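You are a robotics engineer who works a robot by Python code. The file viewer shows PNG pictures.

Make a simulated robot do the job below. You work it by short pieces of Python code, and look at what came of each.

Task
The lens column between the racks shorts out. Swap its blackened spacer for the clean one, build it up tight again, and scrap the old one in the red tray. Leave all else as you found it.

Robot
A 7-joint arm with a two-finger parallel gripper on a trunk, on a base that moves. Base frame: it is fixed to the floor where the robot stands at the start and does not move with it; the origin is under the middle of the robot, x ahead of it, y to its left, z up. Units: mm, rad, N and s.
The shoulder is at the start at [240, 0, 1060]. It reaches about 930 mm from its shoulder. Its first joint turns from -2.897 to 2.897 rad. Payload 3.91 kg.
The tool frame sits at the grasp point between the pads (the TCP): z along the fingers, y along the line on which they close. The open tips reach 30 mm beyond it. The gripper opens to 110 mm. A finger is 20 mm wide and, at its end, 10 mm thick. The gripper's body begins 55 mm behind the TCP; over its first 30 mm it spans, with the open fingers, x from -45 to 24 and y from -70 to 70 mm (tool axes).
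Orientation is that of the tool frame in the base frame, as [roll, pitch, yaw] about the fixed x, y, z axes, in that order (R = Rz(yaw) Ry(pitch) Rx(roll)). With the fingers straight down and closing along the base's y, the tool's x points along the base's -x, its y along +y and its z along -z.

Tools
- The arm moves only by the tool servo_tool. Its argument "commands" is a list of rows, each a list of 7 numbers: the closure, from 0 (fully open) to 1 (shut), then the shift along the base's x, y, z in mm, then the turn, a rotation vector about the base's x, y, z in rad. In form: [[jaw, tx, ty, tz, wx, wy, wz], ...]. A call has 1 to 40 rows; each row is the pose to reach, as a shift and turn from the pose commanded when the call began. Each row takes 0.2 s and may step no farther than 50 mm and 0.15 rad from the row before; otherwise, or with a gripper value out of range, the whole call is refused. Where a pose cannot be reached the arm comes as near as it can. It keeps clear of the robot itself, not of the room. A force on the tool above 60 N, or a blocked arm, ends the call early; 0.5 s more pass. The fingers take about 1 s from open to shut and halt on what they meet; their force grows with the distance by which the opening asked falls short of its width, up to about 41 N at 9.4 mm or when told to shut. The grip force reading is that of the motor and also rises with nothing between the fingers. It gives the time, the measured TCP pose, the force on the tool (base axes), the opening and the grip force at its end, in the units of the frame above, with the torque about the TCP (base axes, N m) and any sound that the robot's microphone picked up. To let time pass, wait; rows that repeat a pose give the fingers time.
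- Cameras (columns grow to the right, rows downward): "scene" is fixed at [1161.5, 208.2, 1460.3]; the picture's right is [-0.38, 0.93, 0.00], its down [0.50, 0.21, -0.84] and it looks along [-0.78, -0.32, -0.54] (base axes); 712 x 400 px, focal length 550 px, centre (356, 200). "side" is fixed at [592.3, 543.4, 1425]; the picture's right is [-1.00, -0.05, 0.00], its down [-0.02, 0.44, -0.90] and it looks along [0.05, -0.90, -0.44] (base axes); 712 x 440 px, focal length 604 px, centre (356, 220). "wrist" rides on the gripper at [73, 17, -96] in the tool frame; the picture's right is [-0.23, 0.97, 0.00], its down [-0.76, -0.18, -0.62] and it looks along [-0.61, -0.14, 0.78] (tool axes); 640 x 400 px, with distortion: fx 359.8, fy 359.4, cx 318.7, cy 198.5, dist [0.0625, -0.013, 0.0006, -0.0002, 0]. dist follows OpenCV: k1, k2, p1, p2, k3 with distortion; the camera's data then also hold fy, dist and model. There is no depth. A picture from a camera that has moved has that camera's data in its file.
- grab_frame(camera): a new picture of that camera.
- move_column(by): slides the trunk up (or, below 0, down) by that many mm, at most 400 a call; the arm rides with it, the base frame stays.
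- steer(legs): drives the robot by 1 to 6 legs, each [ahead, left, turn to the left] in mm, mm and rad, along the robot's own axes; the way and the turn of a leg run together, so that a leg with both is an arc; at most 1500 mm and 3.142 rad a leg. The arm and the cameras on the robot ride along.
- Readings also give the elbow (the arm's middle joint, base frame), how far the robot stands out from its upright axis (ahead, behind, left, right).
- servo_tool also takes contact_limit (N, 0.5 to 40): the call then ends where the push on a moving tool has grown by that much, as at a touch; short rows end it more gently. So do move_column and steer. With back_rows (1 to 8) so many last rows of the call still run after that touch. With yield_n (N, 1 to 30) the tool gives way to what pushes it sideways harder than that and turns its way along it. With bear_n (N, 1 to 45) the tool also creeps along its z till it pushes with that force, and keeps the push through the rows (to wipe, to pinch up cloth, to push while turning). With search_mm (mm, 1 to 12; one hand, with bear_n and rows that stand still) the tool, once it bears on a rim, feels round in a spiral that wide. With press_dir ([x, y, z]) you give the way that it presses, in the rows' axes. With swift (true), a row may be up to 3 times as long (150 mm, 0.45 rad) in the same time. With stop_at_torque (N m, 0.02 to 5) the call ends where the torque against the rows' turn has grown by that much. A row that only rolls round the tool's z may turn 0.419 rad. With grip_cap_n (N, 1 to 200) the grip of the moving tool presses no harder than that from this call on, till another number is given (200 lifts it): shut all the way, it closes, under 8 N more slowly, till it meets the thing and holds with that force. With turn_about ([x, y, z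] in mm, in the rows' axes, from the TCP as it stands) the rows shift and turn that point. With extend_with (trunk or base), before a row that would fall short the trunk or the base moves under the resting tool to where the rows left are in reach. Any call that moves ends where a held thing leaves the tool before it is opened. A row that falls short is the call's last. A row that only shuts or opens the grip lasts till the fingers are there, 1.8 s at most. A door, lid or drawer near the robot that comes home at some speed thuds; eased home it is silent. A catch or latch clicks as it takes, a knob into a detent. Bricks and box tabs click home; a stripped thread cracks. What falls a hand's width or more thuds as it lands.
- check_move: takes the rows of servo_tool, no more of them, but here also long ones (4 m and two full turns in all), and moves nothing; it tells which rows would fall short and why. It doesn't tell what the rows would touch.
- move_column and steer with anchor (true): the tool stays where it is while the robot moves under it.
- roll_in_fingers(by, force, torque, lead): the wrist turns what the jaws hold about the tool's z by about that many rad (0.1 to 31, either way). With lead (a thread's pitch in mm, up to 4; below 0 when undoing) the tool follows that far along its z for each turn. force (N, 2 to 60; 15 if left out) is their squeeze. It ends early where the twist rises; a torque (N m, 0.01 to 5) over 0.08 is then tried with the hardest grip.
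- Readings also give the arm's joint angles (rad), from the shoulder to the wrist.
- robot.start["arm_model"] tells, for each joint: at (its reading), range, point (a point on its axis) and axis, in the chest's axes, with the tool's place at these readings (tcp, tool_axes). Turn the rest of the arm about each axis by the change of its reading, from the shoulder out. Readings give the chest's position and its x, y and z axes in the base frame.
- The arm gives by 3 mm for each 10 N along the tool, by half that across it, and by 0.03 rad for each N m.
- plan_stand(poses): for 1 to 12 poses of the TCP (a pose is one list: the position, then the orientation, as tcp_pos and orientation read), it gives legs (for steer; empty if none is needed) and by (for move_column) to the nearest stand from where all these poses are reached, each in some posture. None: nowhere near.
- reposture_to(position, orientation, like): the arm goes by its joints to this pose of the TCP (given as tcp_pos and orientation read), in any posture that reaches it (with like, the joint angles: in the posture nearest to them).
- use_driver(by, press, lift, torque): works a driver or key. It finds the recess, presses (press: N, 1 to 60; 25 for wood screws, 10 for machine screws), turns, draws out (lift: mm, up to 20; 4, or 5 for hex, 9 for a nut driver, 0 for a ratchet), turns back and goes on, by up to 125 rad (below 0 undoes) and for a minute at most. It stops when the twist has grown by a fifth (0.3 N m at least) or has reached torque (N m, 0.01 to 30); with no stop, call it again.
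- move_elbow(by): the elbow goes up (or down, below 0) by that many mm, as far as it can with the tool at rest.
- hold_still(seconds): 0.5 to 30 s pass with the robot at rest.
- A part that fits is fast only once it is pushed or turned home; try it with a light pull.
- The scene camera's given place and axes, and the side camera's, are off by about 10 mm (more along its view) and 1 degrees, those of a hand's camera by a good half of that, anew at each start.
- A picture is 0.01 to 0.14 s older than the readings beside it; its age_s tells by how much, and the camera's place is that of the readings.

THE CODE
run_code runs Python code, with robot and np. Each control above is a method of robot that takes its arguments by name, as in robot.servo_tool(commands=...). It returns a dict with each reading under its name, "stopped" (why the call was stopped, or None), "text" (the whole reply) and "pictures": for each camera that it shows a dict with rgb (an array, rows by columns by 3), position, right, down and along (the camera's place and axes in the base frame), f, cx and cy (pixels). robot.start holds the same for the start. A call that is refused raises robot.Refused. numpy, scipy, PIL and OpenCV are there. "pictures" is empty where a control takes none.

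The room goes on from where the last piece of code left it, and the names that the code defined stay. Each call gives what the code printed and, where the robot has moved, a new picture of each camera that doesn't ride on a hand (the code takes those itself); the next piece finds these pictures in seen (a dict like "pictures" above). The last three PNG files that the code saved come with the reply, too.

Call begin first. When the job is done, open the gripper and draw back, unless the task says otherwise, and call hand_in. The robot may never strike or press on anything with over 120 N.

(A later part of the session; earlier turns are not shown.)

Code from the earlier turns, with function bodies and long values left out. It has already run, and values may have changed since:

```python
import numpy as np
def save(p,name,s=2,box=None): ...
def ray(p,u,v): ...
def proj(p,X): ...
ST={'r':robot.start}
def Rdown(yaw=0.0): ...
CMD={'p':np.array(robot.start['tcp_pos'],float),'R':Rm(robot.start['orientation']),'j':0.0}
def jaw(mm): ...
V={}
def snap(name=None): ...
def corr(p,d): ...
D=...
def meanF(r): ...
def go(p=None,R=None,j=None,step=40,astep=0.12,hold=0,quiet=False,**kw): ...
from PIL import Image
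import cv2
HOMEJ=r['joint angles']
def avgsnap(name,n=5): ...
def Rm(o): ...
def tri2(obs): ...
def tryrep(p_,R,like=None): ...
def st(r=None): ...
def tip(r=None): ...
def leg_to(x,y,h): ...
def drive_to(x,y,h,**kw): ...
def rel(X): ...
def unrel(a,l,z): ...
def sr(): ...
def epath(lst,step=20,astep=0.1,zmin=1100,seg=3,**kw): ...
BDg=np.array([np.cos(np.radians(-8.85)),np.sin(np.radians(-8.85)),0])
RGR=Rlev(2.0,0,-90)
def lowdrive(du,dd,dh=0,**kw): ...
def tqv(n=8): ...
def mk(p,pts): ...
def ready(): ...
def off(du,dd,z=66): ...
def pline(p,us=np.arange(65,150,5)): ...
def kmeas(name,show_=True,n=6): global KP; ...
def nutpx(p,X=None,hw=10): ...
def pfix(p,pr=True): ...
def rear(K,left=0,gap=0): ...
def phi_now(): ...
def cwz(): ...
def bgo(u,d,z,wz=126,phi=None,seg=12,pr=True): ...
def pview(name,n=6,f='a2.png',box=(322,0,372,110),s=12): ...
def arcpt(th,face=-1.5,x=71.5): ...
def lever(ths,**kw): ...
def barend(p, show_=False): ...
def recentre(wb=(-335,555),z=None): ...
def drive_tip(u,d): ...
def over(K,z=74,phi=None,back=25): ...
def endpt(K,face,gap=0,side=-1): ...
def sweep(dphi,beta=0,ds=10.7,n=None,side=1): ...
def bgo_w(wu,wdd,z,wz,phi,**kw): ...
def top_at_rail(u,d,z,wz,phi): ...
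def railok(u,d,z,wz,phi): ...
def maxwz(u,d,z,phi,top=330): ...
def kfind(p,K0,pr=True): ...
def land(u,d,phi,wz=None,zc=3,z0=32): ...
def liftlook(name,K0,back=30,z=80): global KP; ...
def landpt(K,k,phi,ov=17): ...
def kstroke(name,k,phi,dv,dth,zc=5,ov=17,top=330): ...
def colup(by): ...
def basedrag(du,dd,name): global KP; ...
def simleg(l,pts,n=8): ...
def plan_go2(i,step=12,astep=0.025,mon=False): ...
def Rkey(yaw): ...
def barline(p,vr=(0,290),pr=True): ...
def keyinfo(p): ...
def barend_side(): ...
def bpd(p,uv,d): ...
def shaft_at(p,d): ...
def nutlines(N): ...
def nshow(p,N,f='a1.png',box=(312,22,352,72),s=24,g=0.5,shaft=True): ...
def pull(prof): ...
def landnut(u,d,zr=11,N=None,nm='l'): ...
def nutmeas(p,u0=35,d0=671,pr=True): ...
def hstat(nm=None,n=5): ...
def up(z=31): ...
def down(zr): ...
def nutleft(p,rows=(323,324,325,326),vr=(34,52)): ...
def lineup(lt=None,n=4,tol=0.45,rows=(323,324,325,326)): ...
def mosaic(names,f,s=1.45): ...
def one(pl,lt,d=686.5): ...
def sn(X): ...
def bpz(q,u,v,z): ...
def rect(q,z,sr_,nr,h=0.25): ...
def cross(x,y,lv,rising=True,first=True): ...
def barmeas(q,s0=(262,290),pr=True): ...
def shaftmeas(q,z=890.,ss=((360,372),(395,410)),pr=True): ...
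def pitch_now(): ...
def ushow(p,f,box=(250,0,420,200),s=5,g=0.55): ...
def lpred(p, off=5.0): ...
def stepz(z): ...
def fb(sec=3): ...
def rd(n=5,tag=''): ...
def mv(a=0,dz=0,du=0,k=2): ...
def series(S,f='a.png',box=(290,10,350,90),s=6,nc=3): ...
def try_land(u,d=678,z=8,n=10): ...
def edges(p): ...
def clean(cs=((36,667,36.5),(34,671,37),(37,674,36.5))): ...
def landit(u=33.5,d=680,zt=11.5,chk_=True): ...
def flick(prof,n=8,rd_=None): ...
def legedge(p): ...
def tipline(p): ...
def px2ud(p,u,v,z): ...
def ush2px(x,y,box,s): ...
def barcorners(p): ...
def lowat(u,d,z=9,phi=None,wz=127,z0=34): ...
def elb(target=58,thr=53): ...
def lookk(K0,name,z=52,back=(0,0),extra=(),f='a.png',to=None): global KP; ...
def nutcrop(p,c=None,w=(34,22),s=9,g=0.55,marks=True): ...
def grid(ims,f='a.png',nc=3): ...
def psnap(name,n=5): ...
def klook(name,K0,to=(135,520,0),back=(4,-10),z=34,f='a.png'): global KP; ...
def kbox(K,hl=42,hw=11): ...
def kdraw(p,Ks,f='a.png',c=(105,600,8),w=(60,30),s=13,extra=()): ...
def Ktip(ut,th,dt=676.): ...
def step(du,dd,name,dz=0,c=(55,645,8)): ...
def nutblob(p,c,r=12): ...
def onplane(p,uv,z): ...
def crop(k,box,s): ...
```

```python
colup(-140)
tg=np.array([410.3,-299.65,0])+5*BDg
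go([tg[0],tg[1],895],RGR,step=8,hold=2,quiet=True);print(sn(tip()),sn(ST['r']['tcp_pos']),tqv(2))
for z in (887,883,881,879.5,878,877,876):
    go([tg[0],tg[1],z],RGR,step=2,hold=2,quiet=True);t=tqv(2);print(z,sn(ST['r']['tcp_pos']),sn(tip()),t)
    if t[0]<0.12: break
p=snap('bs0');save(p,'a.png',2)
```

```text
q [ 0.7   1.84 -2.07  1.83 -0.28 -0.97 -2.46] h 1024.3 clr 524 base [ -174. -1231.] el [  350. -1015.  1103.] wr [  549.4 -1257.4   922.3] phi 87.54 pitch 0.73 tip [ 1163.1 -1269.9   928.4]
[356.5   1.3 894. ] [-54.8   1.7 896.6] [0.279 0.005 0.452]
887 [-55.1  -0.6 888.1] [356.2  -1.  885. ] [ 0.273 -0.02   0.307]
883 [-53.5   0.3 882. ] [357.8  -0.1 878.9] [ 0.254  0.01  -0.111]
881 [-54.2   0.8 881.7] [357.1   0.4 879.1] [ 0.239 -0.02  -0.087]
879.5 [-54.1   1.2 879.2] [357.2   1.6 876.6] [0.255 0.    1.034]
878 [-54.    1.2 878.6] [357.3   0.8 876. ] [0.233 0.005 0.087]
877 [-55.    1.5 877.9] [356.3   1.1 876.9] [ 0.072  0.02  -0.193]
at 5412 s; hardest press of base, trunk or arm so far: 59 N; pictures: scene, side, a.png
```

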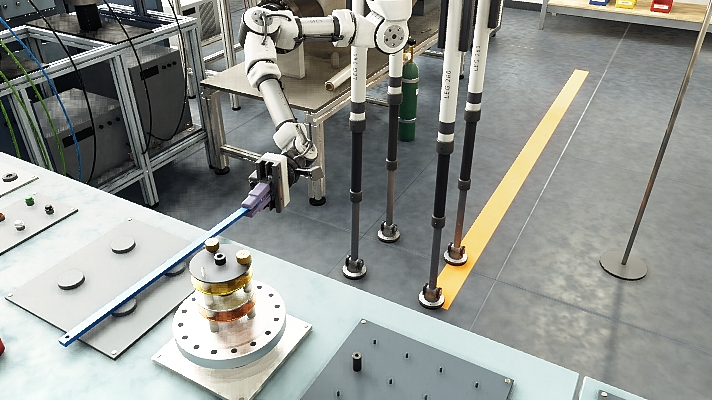

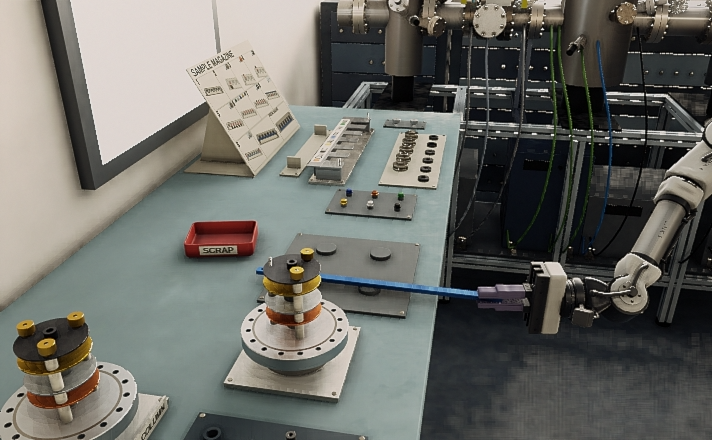

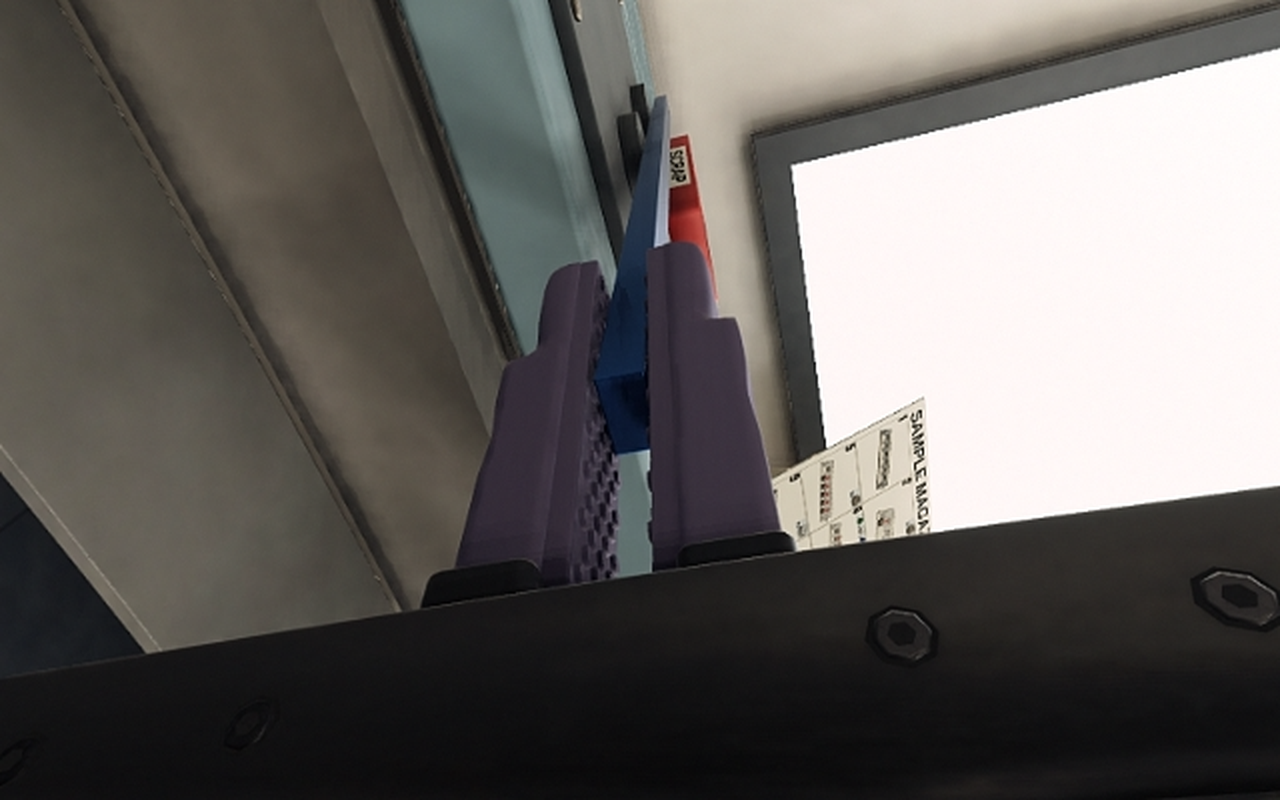

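```python
GP6=dict(base=ST['r']['robot x, y, heading'],tcp=ST['r']['tcp_pos'],cmd=CMD['p'].copy(),q=ST['r']['joint angles'],chest=ST['r']['chest position'][2]);print(GP6)
go(j=jaw(14),hold=4,quiet=True);print(tqv(1),ST['r']['opening'])
go(j=jaw(26),hold=3,quiet=True);print(tqv(1),ST['r']['opening'])
go(CMD['p']-80*BDg,step=8,hold=2,quiet=True);sr()
p=snap('bs1');save(p,'a.png',2)
```

```text
{'base': [-516.5, -245.1, -0.141], 'tcp': [415.0, -298.9, 877.9], 'cmd': array([ 415.2404725 , -300.41924085,  877.        ]), 'q': [0.679, 1.747, -2.122, 1.768, -0.367, -0.976, -2.433], 'chest': 1024.2}
[ 0.033  0.01  -0.275] 13.9
[ 0.025 -0.03  -0.25 ] 26.1
q [ 0.77  1.78 -2.14  2.04 -0.37 -1.15 -2.48] sh [ 240.    0. 1024.] el [ 517. -226. 1080.] wr [648.  42. 876.] tcp [850.  77. 876.] tip(u,d,z) [ 1088. -1270.   876.]
at 5419 s; hardest press of base, trunk or arm so far: 59 N; pictures: scene, side, a.png
```

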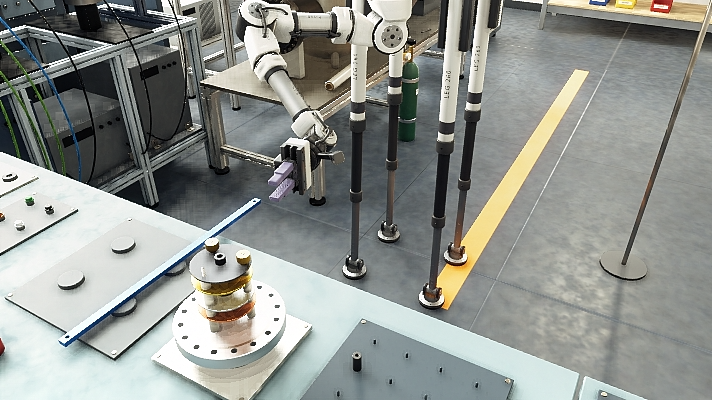

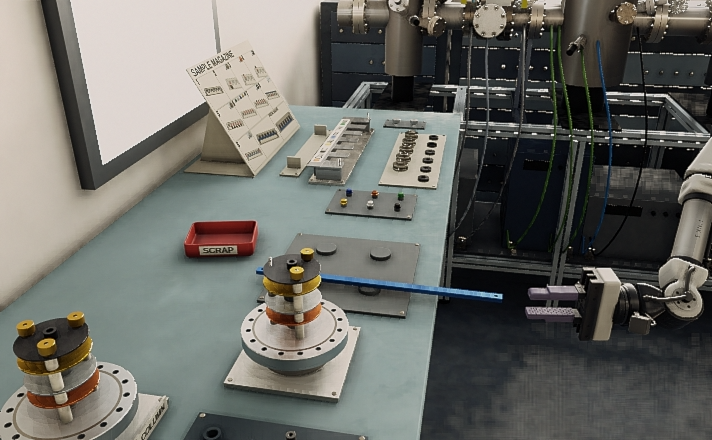

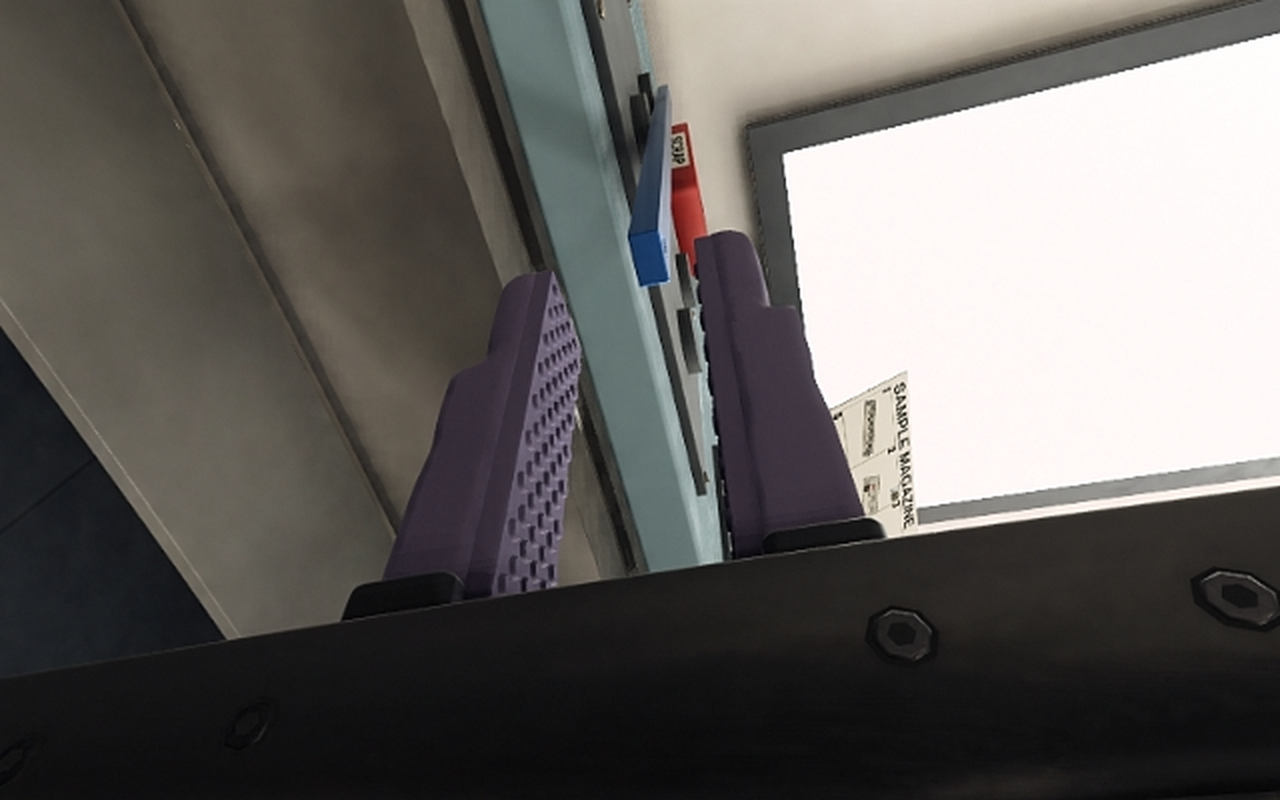

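```python
colup(1160-ST['r']['chest position'][2])
hd=ST['r']['robot x, y, heading'][2]
r=tryrep(unrel(650,69,1180),Rdown(hd+np.radians(7)),like=HOMEJ)
if r is not None and not r['stopped']:
    drive_to(110,540,-7.5,contact_limit=15);st()
    go(j=jaw(40),hold=2,quiet=True)
    p=snap('sc0');save(p,'a.png',2)
```

```text
q [ 0.78  1.78 -2.13  2.05 -0.37 -1.15 -2.49] h 1156.3 clr 656 base [ -174. -1231.] el [ 334. -992. 1214.] wr [  474.2 -1256.7  1011.5] phi 87.65 pitch 0.09 tip [ 1087.9 -1270.5  1010.8]
[136.0, -268.4, 1180.8] [0.855, 1.852, -1.155, 1.911, -1.152, 1.85, -2.089] elbow [-68.1, -548.1, 1273.9] chest z 1160.3 None
base [101.6, 527.3, -0.116] tcp [753.6, 518.1, 1180.3] elbow [561.1, 235.7, 1276.3] stop None
  tip [831. 517. 776.] 26.1
tcp [753.6, 518.1, 1180.3] q [ 0.86  1.85 -1.16  1.91 -1.15  1.85 -2.09] elbow [ 560.  236. 1274.] wrist [ 756.  519. 1385.] chest z 1160.0
at 5447 s; hardest press of base, trunk or arm so far: 59 N; pictures: scene, side, a.png
```

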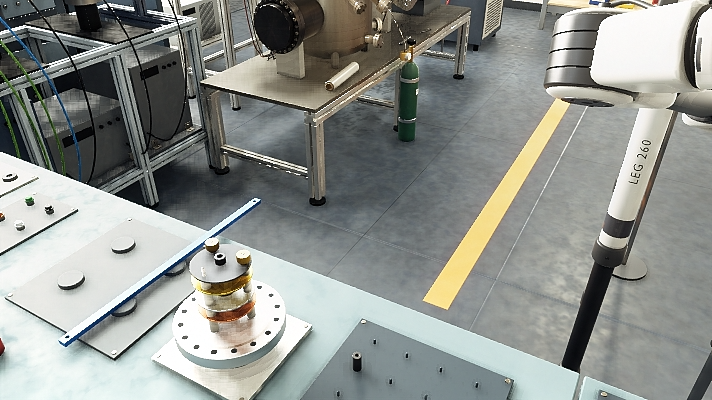

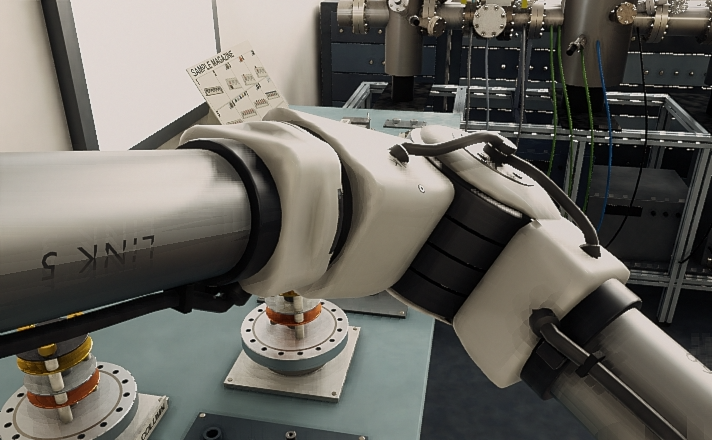

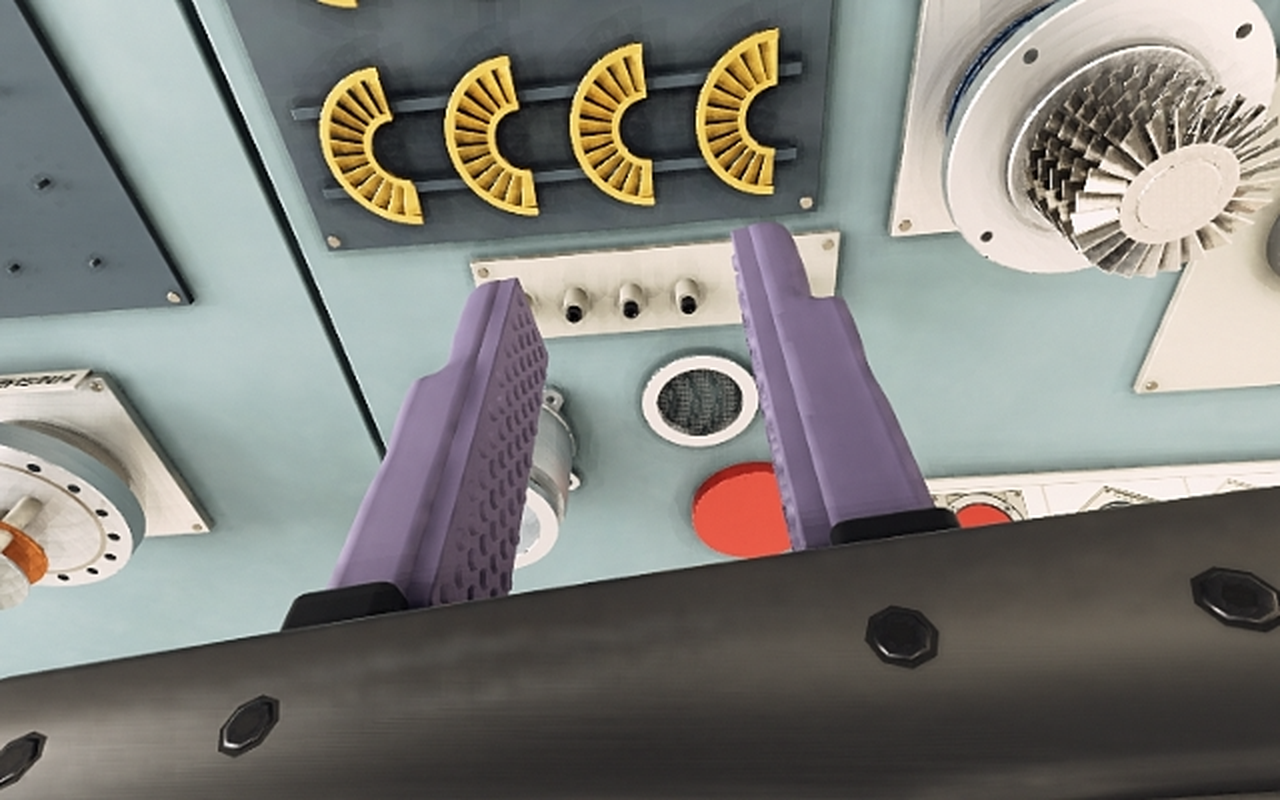

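```python
p=V['sc0']
for u,v in [(344,152.5),(315,154.5),(286.5,156.5)]:
    o,d=ray(p,u,v);print((o+d*(890-o[2])/d[2]).round(1))
o,d=ray(p,262,235);print('housing',(o+d*(960-o[2])/d[2]).round(1))
R7=Rdown(np.radians(-7))
epath([((880,520,1100),R7),((890,520,990),R7)],step=15);p=snap('sc1');save(p,'a.png',2)
epath([((915,517,950),R7)],step=10);p=snap('sc2');save(p,'a1.png',2)
```

```text
[916.  512.4 890. ]
[910.9 476.6 890. ]
[906.  441.1 890. ]
housing [966.5 398.1 960. ]
tcp [881.6, 519.2, 1099.9] q [ 0.65  1.81 -1.44  1.55 -1.33  1.71 -2.2 ] elbow [ 615.  281. 1247.] wrist [ 883.  517. 1304.] chest z 1158.7  
tcp [891.4, 519.9, 988.4] q [ 0.65  1.67 -1.58  1.59 -1.47  1.56 -2.19] elbow [ 623.  276. 1194.] wrist [ 892.  518. 1194.] chest z 1158.7  
tcp [915.0, 517.6, 950.2] q [ 0.6   1.62 -1.63  1.49 -1.52  1.52 -2.25] elbow [ 635.  289. 1173.] wrist [ 916.  516. 1155.] chest z 1158.7
at 5456 s; hardest press of base, trunk or arm so far: 59 N; pictures: scene, side, a.png, a1.png
```

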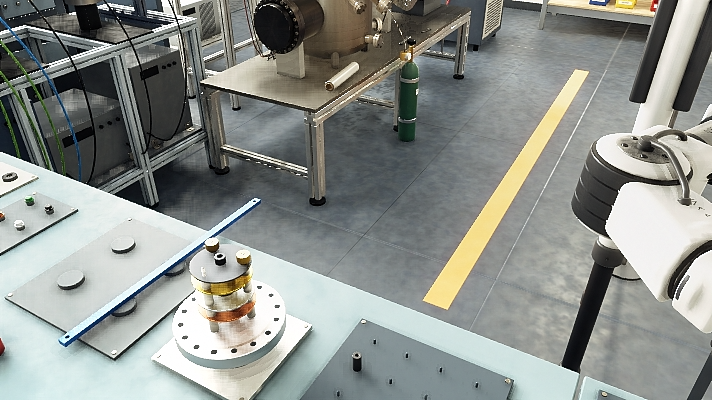

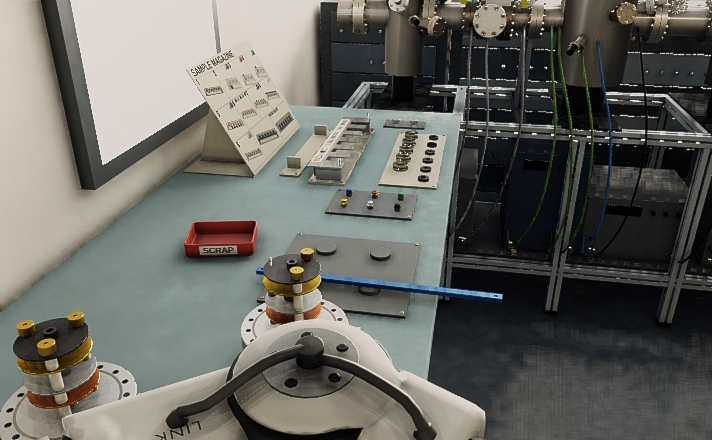

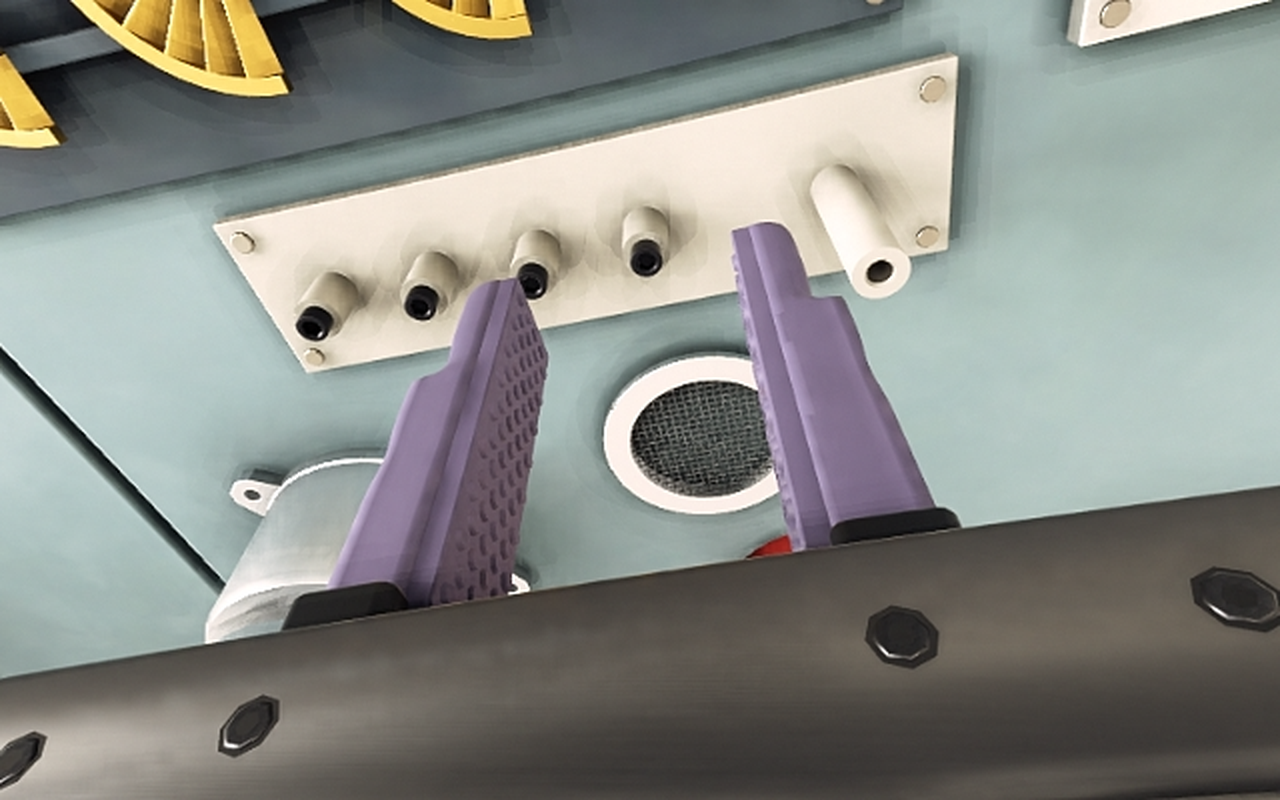

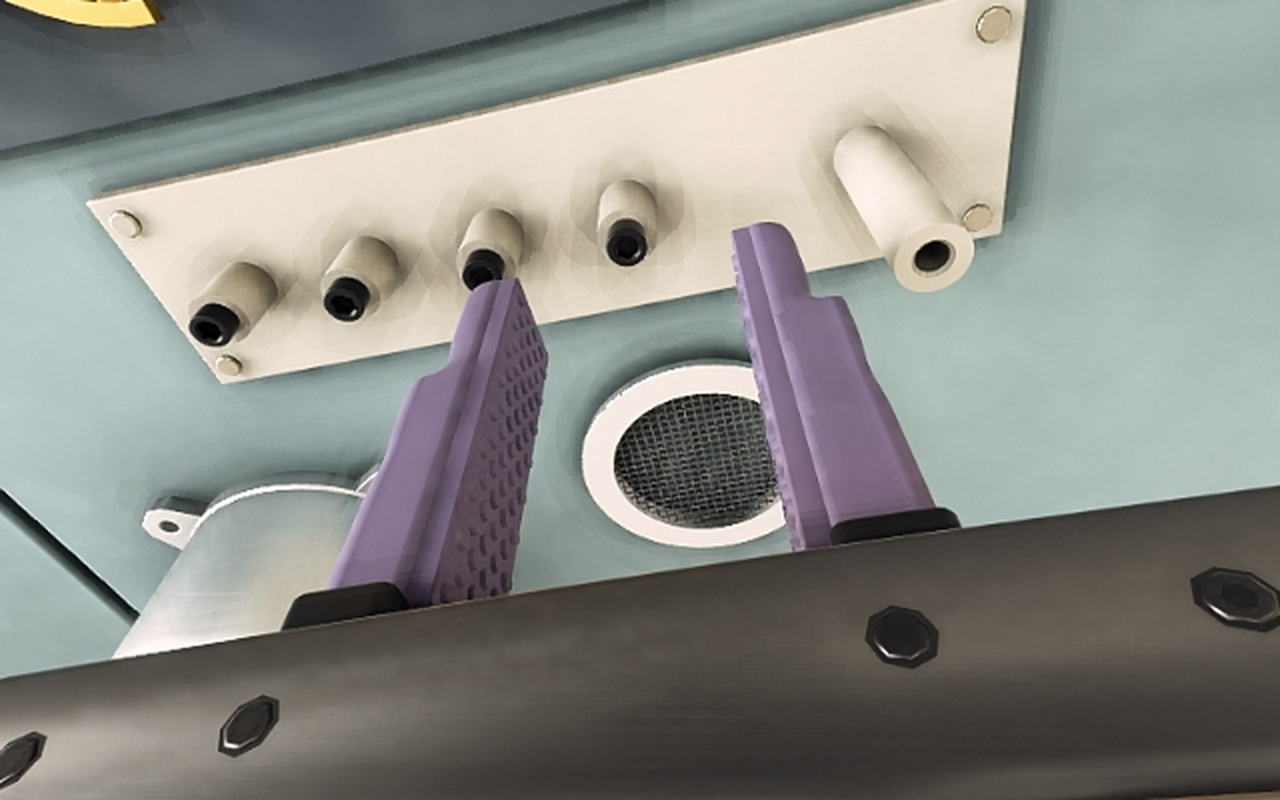

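```python
epath([((955,517,975),R7)],step=10);p=snap('sc3')
epath([((915,517,950),R7)],step=10);p=avgsnap('sc2',4)
ims=[]
for k in ['sc0','sc1','sc2','sc3']:
    uv=proj(V[k],np.array([916,512.4,885.]));x,y=uv.round().astype(int);print(k,x-25,y-25);a=V[k]['rgb'][y-25:y+25,x-25:x+25].astype(float);ims.append(np.array(Image.fromarray((255*(a/255)**0.6).astype(np.uint8)).resize((600,600),Image.BICUBIC)))
grid(ims,nc=2)
```

```text
tcp [956.5, 517.3, 974.3] q [ 0.5   1.64 -1.61  1.28 -1.49  1.56 -2.35] elbow [ 653.  320. 1183.] wrist [ 957.  517. 1179.] chest z 1158.7  
tcp [917.0, 516.1, 949.2] q [ 0.6   1.62 -1.63  1.48 -1.52  1.52 -2.25] elbow [ 635.  290. 1173.] wrist [ 917.  515. 1153.] chest z 1158.7  
sc0 319 125
sc1 298 100
sc2 288 92
sc3 256 -8
at 5461 s; hardest press of base, trunk or arm so far: 59 N; pictures: scene, side, a.png
```

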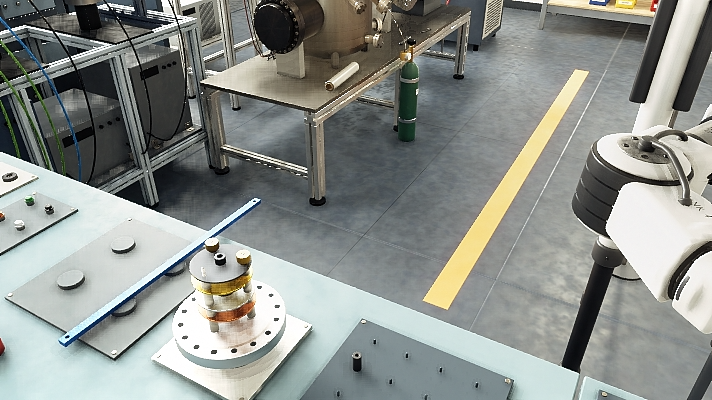

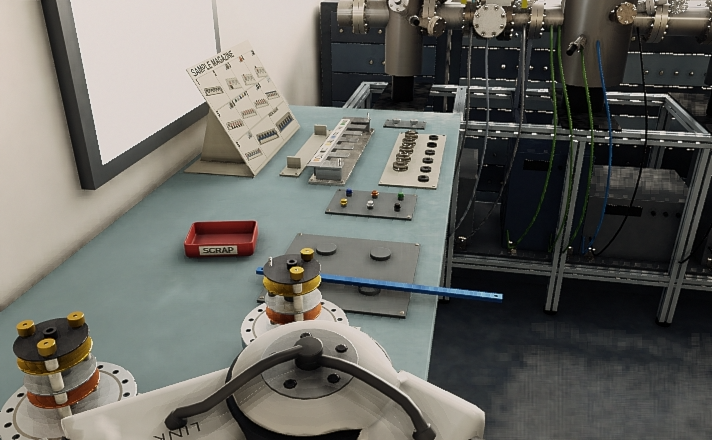

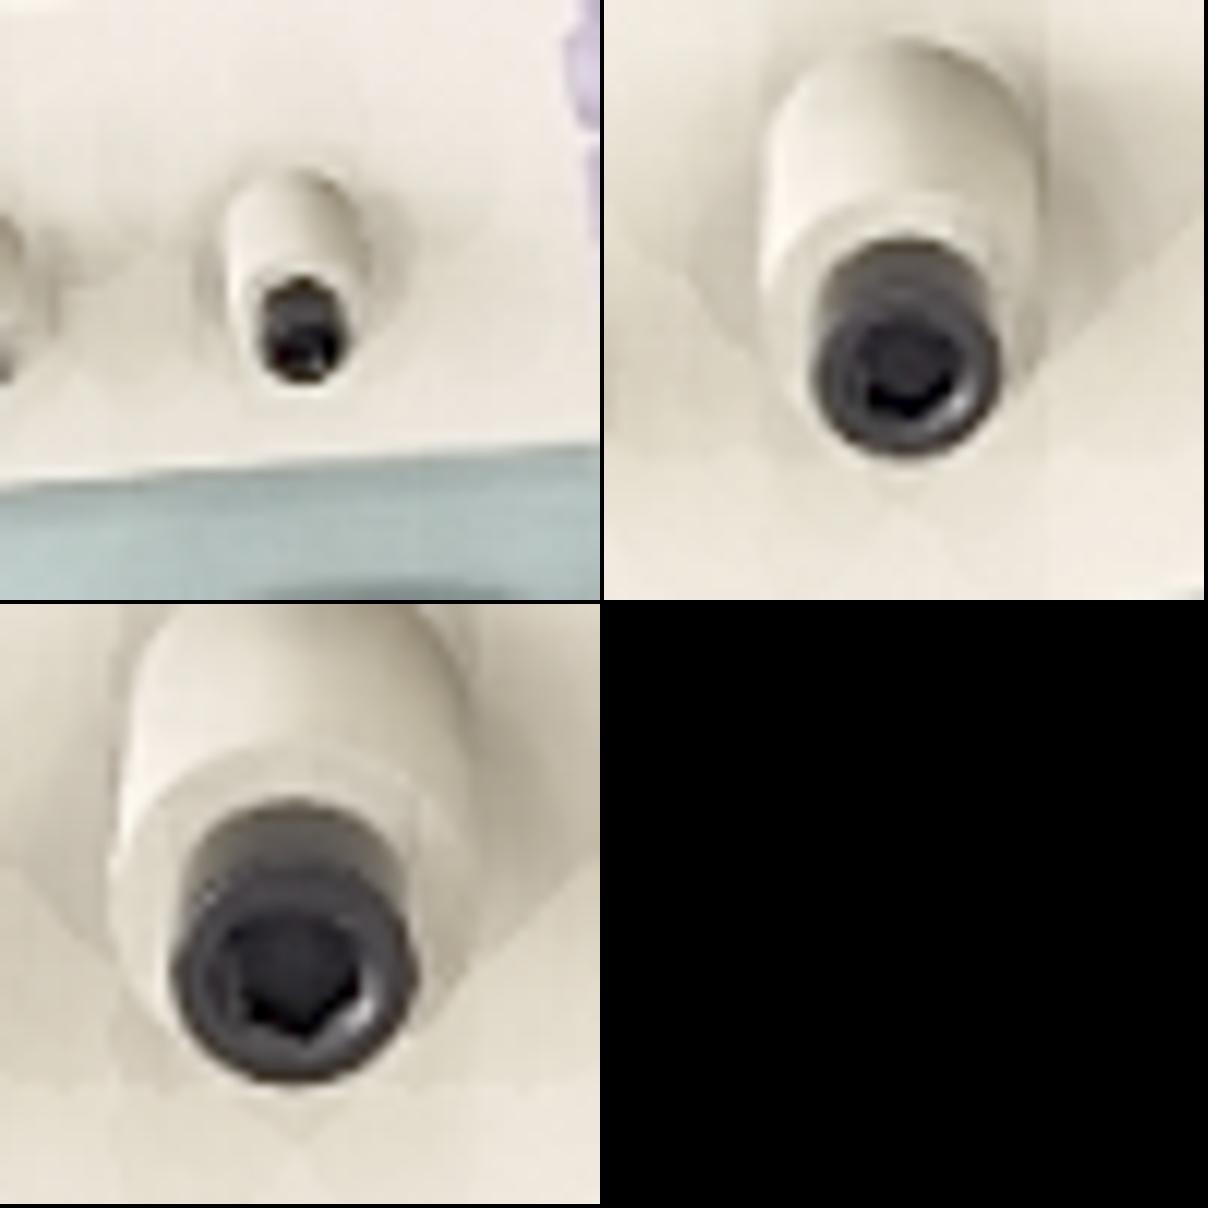

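```python
a=V['sc3']['rgb'][0:50,256:306].astype(float);Image.fromarray((255*(a/255)**0.6).astype(np.uint8)).resize((600,600),Image.BICUBIC).save('a.png')
obs=[(corr(V['sc0'],D),(343.9,153.0)),(corr(V['sc1'],D),(322.8,130.75)),(corr(V['sc2'],D),(312.2,122.4))]
X,res=tri2(obs);print(X,res,proj(corr(V['sc3'],D),X)-[256,0])
q=corr(V['sc2'],D);dep=(X-q['position'])@q['along'];print('head dia',248/12*dep/360,'tube',365/12*(dep+5)/360)
for nm,uv,rad in [('head bottom',(312.2,92+(797-604)/12-.5),5),('tube top',(312.2,92+(745-604)/12-.5),7.5)]:
    print(nm,[ (z,(proj(q,X+[-rad,0.6,z-X[2]])-uv).round(1)) for z in (882,884,886)])
q=corr(V['sc1'],D);print([(z,(proj(q,X+[-7.5,0.6,z-X[2]])-(322.8,100+38/12-.5)).round(1)) for z in (862,864,866,868)])
```

```text
[918.3 512.3 888.8] [array([ 0.1, -0. ]), array([-0.1, -0.5]), array([-0. ,  0.7])] [23.59832225 21.35462263]
head dia 9.728459969574967 tube 14.740550029892669
head bottom [(882, array([-2.5, -0.4])), (884, array([-2.6,  1.4])), (886, array([-2.7,  3.2]))]
tube top [(882, array([-4.5, -0.8])), (884, array([-4.6,  1. ])), (886, array([-4.6,  2.8]))]
[(862, array([-3.7, -2.2])), (864, array([-3.7, -0.9])), (866, array([-3.7,  0.4])), (868, array([-3.7,  1.7]))]
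at 5461 s; hardest press of base, trunk or arm so far: 59 N; pictures: a.png
```

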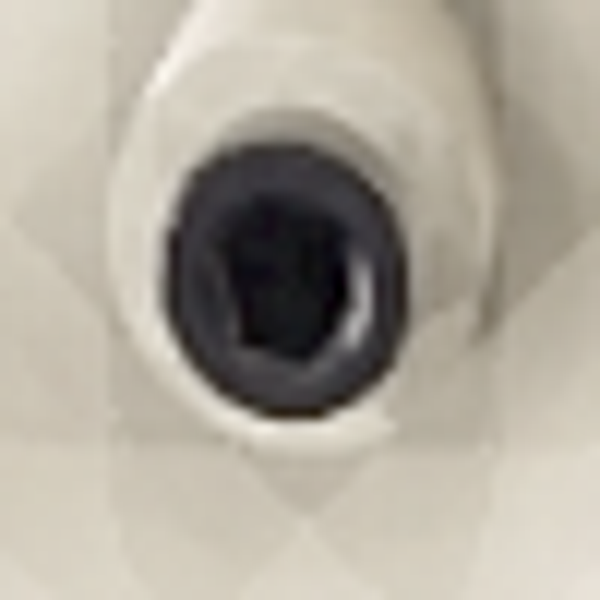

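```python
X,res=tri2(obs+[(corr(V['sc3'],D),(279.4,23.0))]);print(X,res);SCREW0=X.copy();SBASE=ST['r']['robot x, y, heading']
go([X[0],X[1],930],R7,j=jaw(18),step=6,hold=3,quiet=True)
for i in range(2):
    e=np.array([X[0],X[1],921.5])-ST['r']['tcp_pos'];go(CMD['p']+e*[1,1,1],R7,step=3,hold=3,quiet=True);st()
def czoom(p,X,w=35,s=12,g=0.6,marks=()):
    uv=proj(p,X);x,y=uv.round().astype(int);x0,y0=max(x-w,0),max(y-w,0);a=p['rgb'][y0:y0+2*w,x0:x0+2*w].astype(float);a=np.array(Image.fromarray((255*(a/255)**g).astype(np.uint8)).resize((a.shape[1]*s,a.shape[0]*s),Image.BICUBIC))
    for M_,c in marks: t=(proj(p,M_)-[x0,y0]+.5)*s;cv2.drawMarker(a,(int(t[0]),int(t[1])),c,cv2.MARKER_CROSS,11,1)
    return a,(x0,y0)
p=corr(avgsnap('sc4',3),D);T_=np.array(ST['r']['tcp_pos']);Rt=Rm(ST['r']['orientation'])
a,o=czoom(p,X,w=50,s=10,marks=[(X,(255,0,0))]+[(T_+Rt.apply([x,y,30]),(0,255,0)) for x in(-10,0,10) for y in(-9,9)]);print(o);Image.fromarray(a).save('a.png')
```

```text
[919.  512.1 887.5] [array([-0.1, -0. ]), array([-0.2, -0.4]), array([-0.,  1.]), array([ 0.6, -0.5])]
tcp [919.5, 512.5, 921.6] q [ 0.6   1.58 -1.67  1.47 -1.55  1.48 -2.26] elbow [ 635.  290. 1159.] wrist [ 918.  512. 1126.] chest z 1158.7  
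tcp [919.5, 512.5, 921.7] q [ 0.6   1.58 -1.67  1.47 -1.55  1.48 -2.26] elbow [ 635.  290. 1159.] wrist [ 918.  512. 1126.] chest z 1158.7  
(np.int64(269), np.int64(97))
at 5465 s; hardest press of base, trunk or arm so far: 59 N; pictures: scene, side, a.png
```

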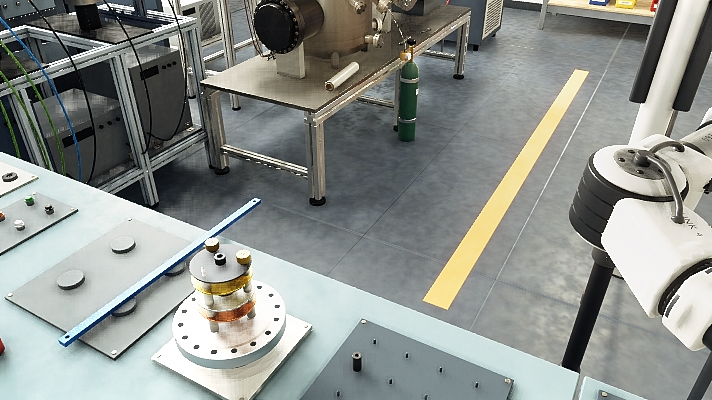

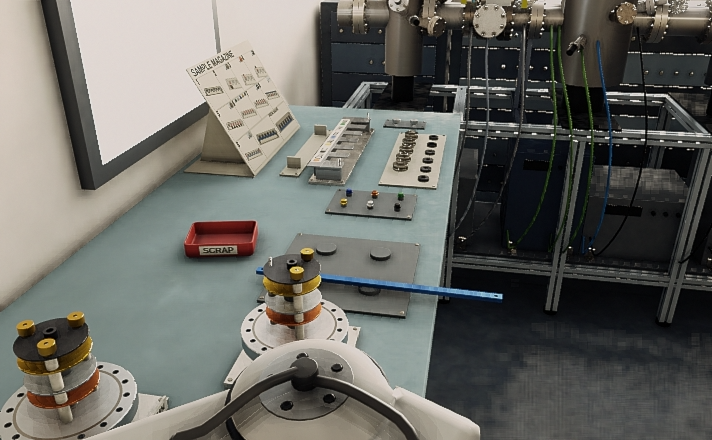

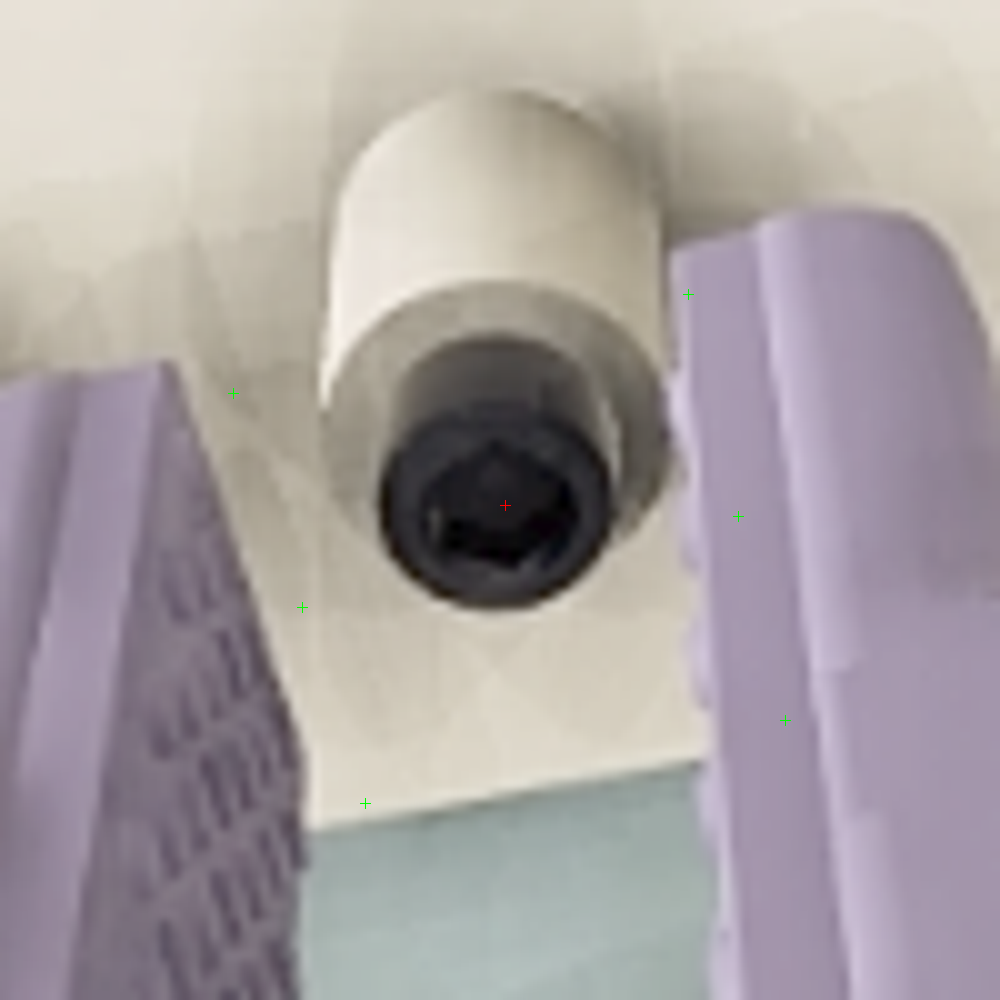

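```python
go(CMD['p']+[0.2,0.6,-8.4],step=2,hold=3,contact_limit=4,quiet=True);st();print(meanF(robot.hold_still(seconds=0.5)))
r=go(j=1.0,hold=6,quiet=True,grip_cap_n=12);print(r['opening'],r['text'])
p=corr(avgsnap('sc5',3),D);a,o=czoom(p,X,w=50,s=10,marks=[(X,(255,0,0))]);Image.fromarray(a).save('a.png');SGRIP=dict(tcp=r['tcp_pos'],cmd=CMD['p'].copy(),q=r['joint angles'],base=r['robot x, y, heading'])
```

```text
tcp [919.1, 513.1, 913.0] q [ 0.59  1.57 -1.68  1.47 -1.56  1.47 -2.26] elbow [ 635.  290. 1155.] wrist [ 919.  512. 1117.] chest z 1158.7  
[-0.02 -0.1  -0.09]
14.5 clock: 5469.4
tcp_pos: [919.1, 513.2, 913.0]
orientation: [-3.141, -0.005, 3.02]
contact_force: [0.9, -0.5, -0.3]
mean force: [0.26, 0.19, -0.03]
ft_torque: [0.0, 0.01, -0.01]
opening: 14.5
gripper_force: 11.0
joint angles: [0.593, 1.571, -1.677, 1.47, -1.557, 1.466, -2.258]
elbow: [634.3, 291.0, 1155.3]
joints allow a turn about the tool's z of: [5.236, -0.698]
trunk travel left (down, up): [-675.0, 7.0]
robot x, y, heading: [101.5, 527.3, -0.116]
stands out: [866.0, 340.0, 340.0, 340.0]
chest position: [239.5, 508.7, 1158.7]
chest axes: [[0.9935, -0.1137, 0.0], [0.1137, 0.9935, 0.0], [0.0, 0.0, 1.0]]
hardest press of base, trunk or arm so far: 59 N
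stops so far: 12
at 5469 s; hardest press of base, trunk or arm so far: 59 N; pictures: scene, side, a.png
```

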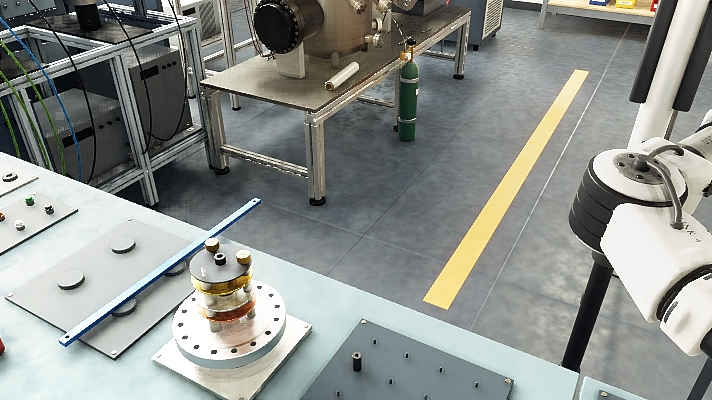

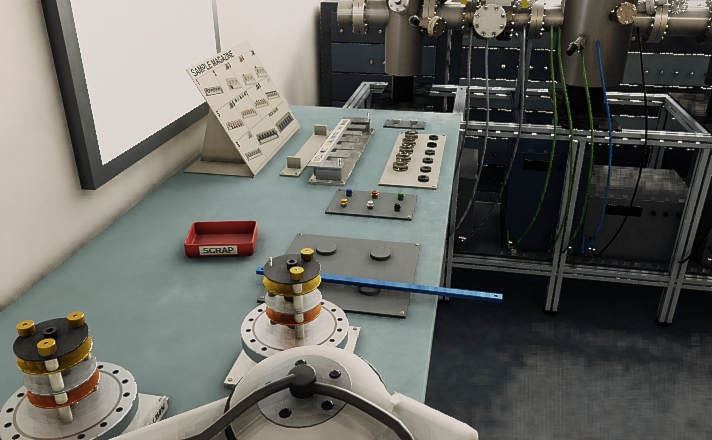

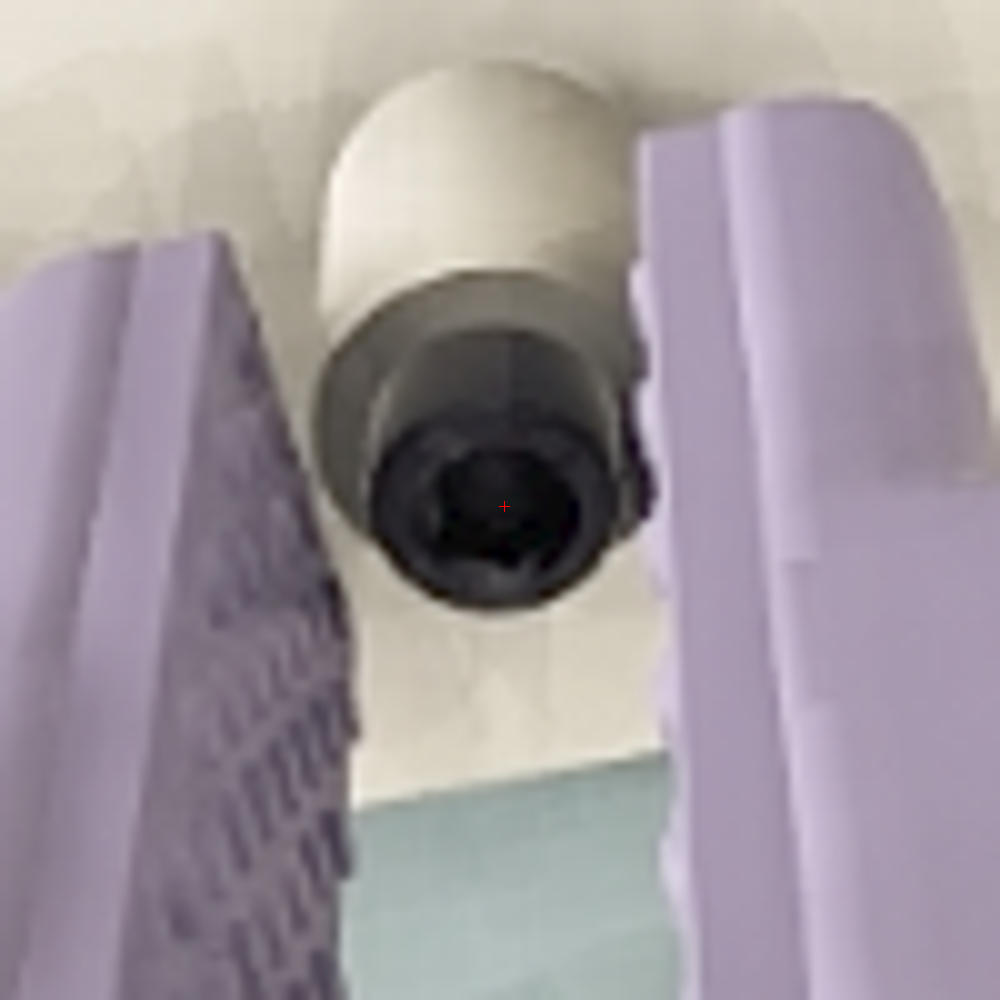

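```python
for i in range(3):
    go(j=jaw(19),hold=3,quiet=True);go(CMD['p']+[0,0,1.0],step=1,hold=3,quiet=True)
    r=go(j=1.0,hold=6,quiet=True,grip_cap_n=12);print(r['tcp_pos'],r['opening'],r['gripper_force'],r['mean force'])
    if r['opening']<11: break
p=corr(avgsnap('sc5',3),D);a,o=czoom(p,X,w=50,s=10,marks=[(X,(255,0,0))]);Image.fromarray(a).save('a.png');SGRIP=dict(tcp=r['tcp_pos'],cmd=CMD['p'].copy(),q=r['joint angles'],base=r['robot x, y, heading'])
```

```text
[918.4, 512.3, 913.2] 14.5 9.0 [-0.09, -0.15, -0.04]
[917.1, 512.8, 914.4] 8.6 22.8 [0.03, 0.17, 0.03]
at 5479 s; hardest press of base, trunk or arm so far: 59 N; pictures: scene, side, a.png
```

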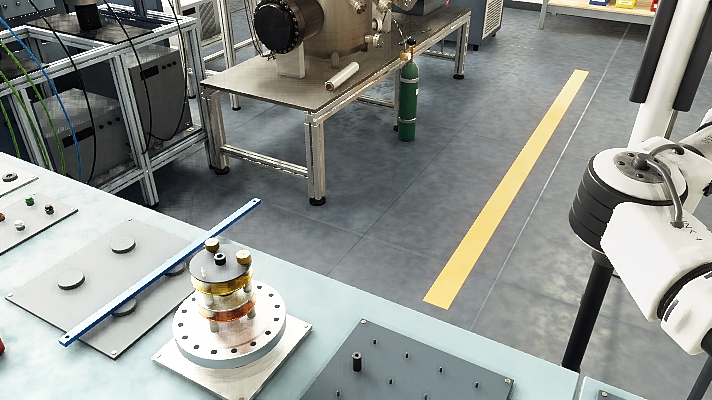

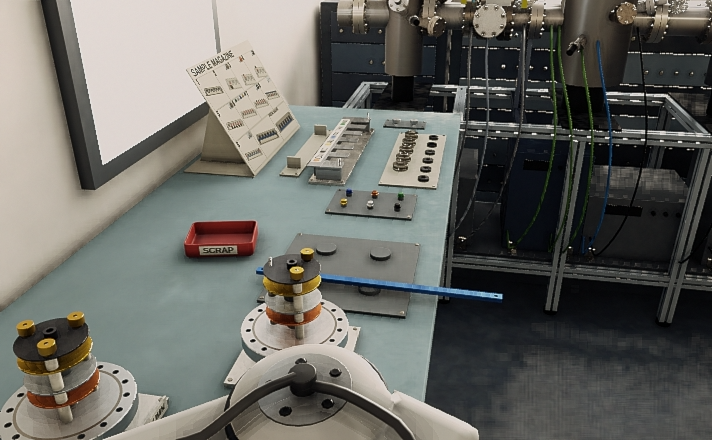

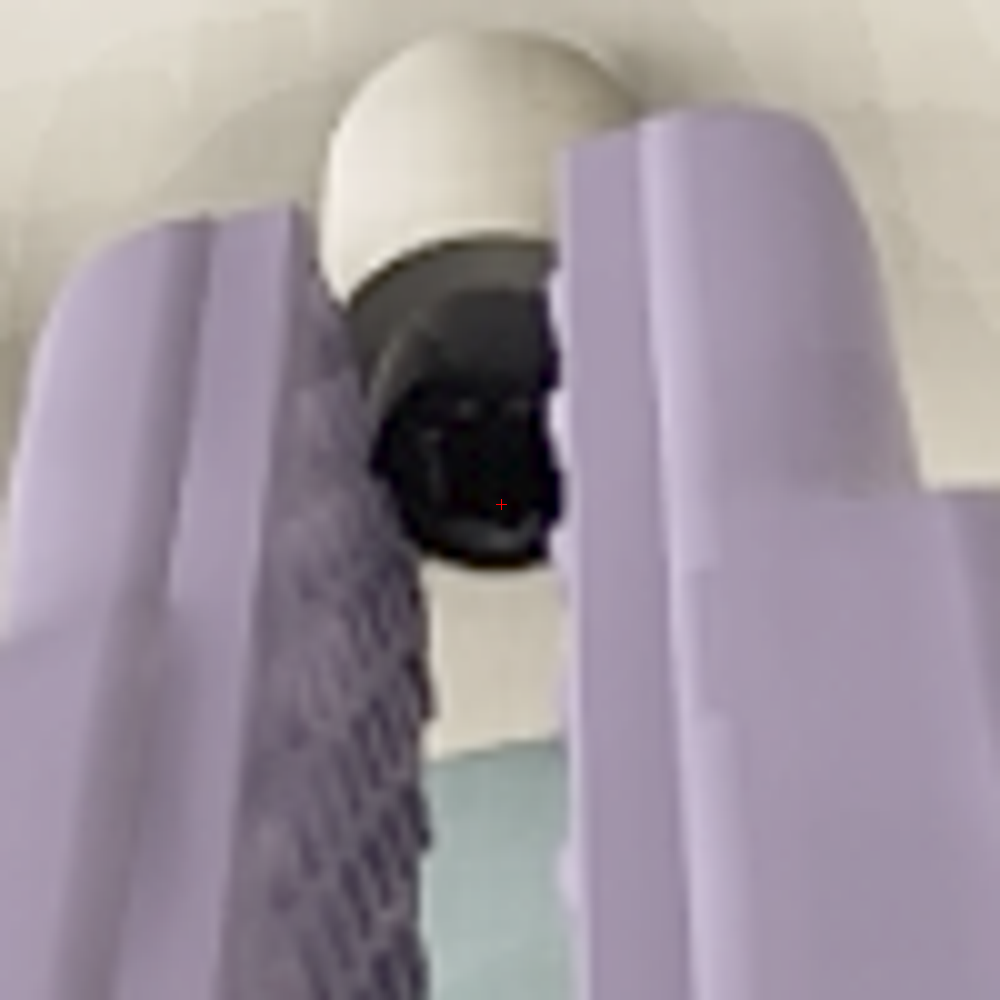

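```python
r=go(CMD['p']+[0,0,8],step=1.5,hold=2,contact_limit=5,quiet=True);print(r['opening'],meanF(r),r['stopped'])
p=corr(avgsnap('sc6',3),D);a,o=czoom(p,X,w=50,s=8);ims=[a]
if not r['stopped']:
    r=go(CMD['p']+[0,0,24],step=3,hold=2,contact_limit=5,quiet=True);print(r['opening'],meanF(r),r['stopped'])
    p=corr(avgsnap('sc7',3),D);a,o=czoom(p,np.array(r['tcp_pos'])-[0,0,36],w=50,s=8);ims.append(a);print(o)
grid(ims,nc=2)
```

```text
8.6 [-0.02 -0.06  0.16] None
8.5 [ 0.05 -0.01  0.28] None
(np.int64(264), np.int64(92))
at 5483 s; hardest press of base, trunk or arm so far: 59 N; pictures: scene, side, a.png
```

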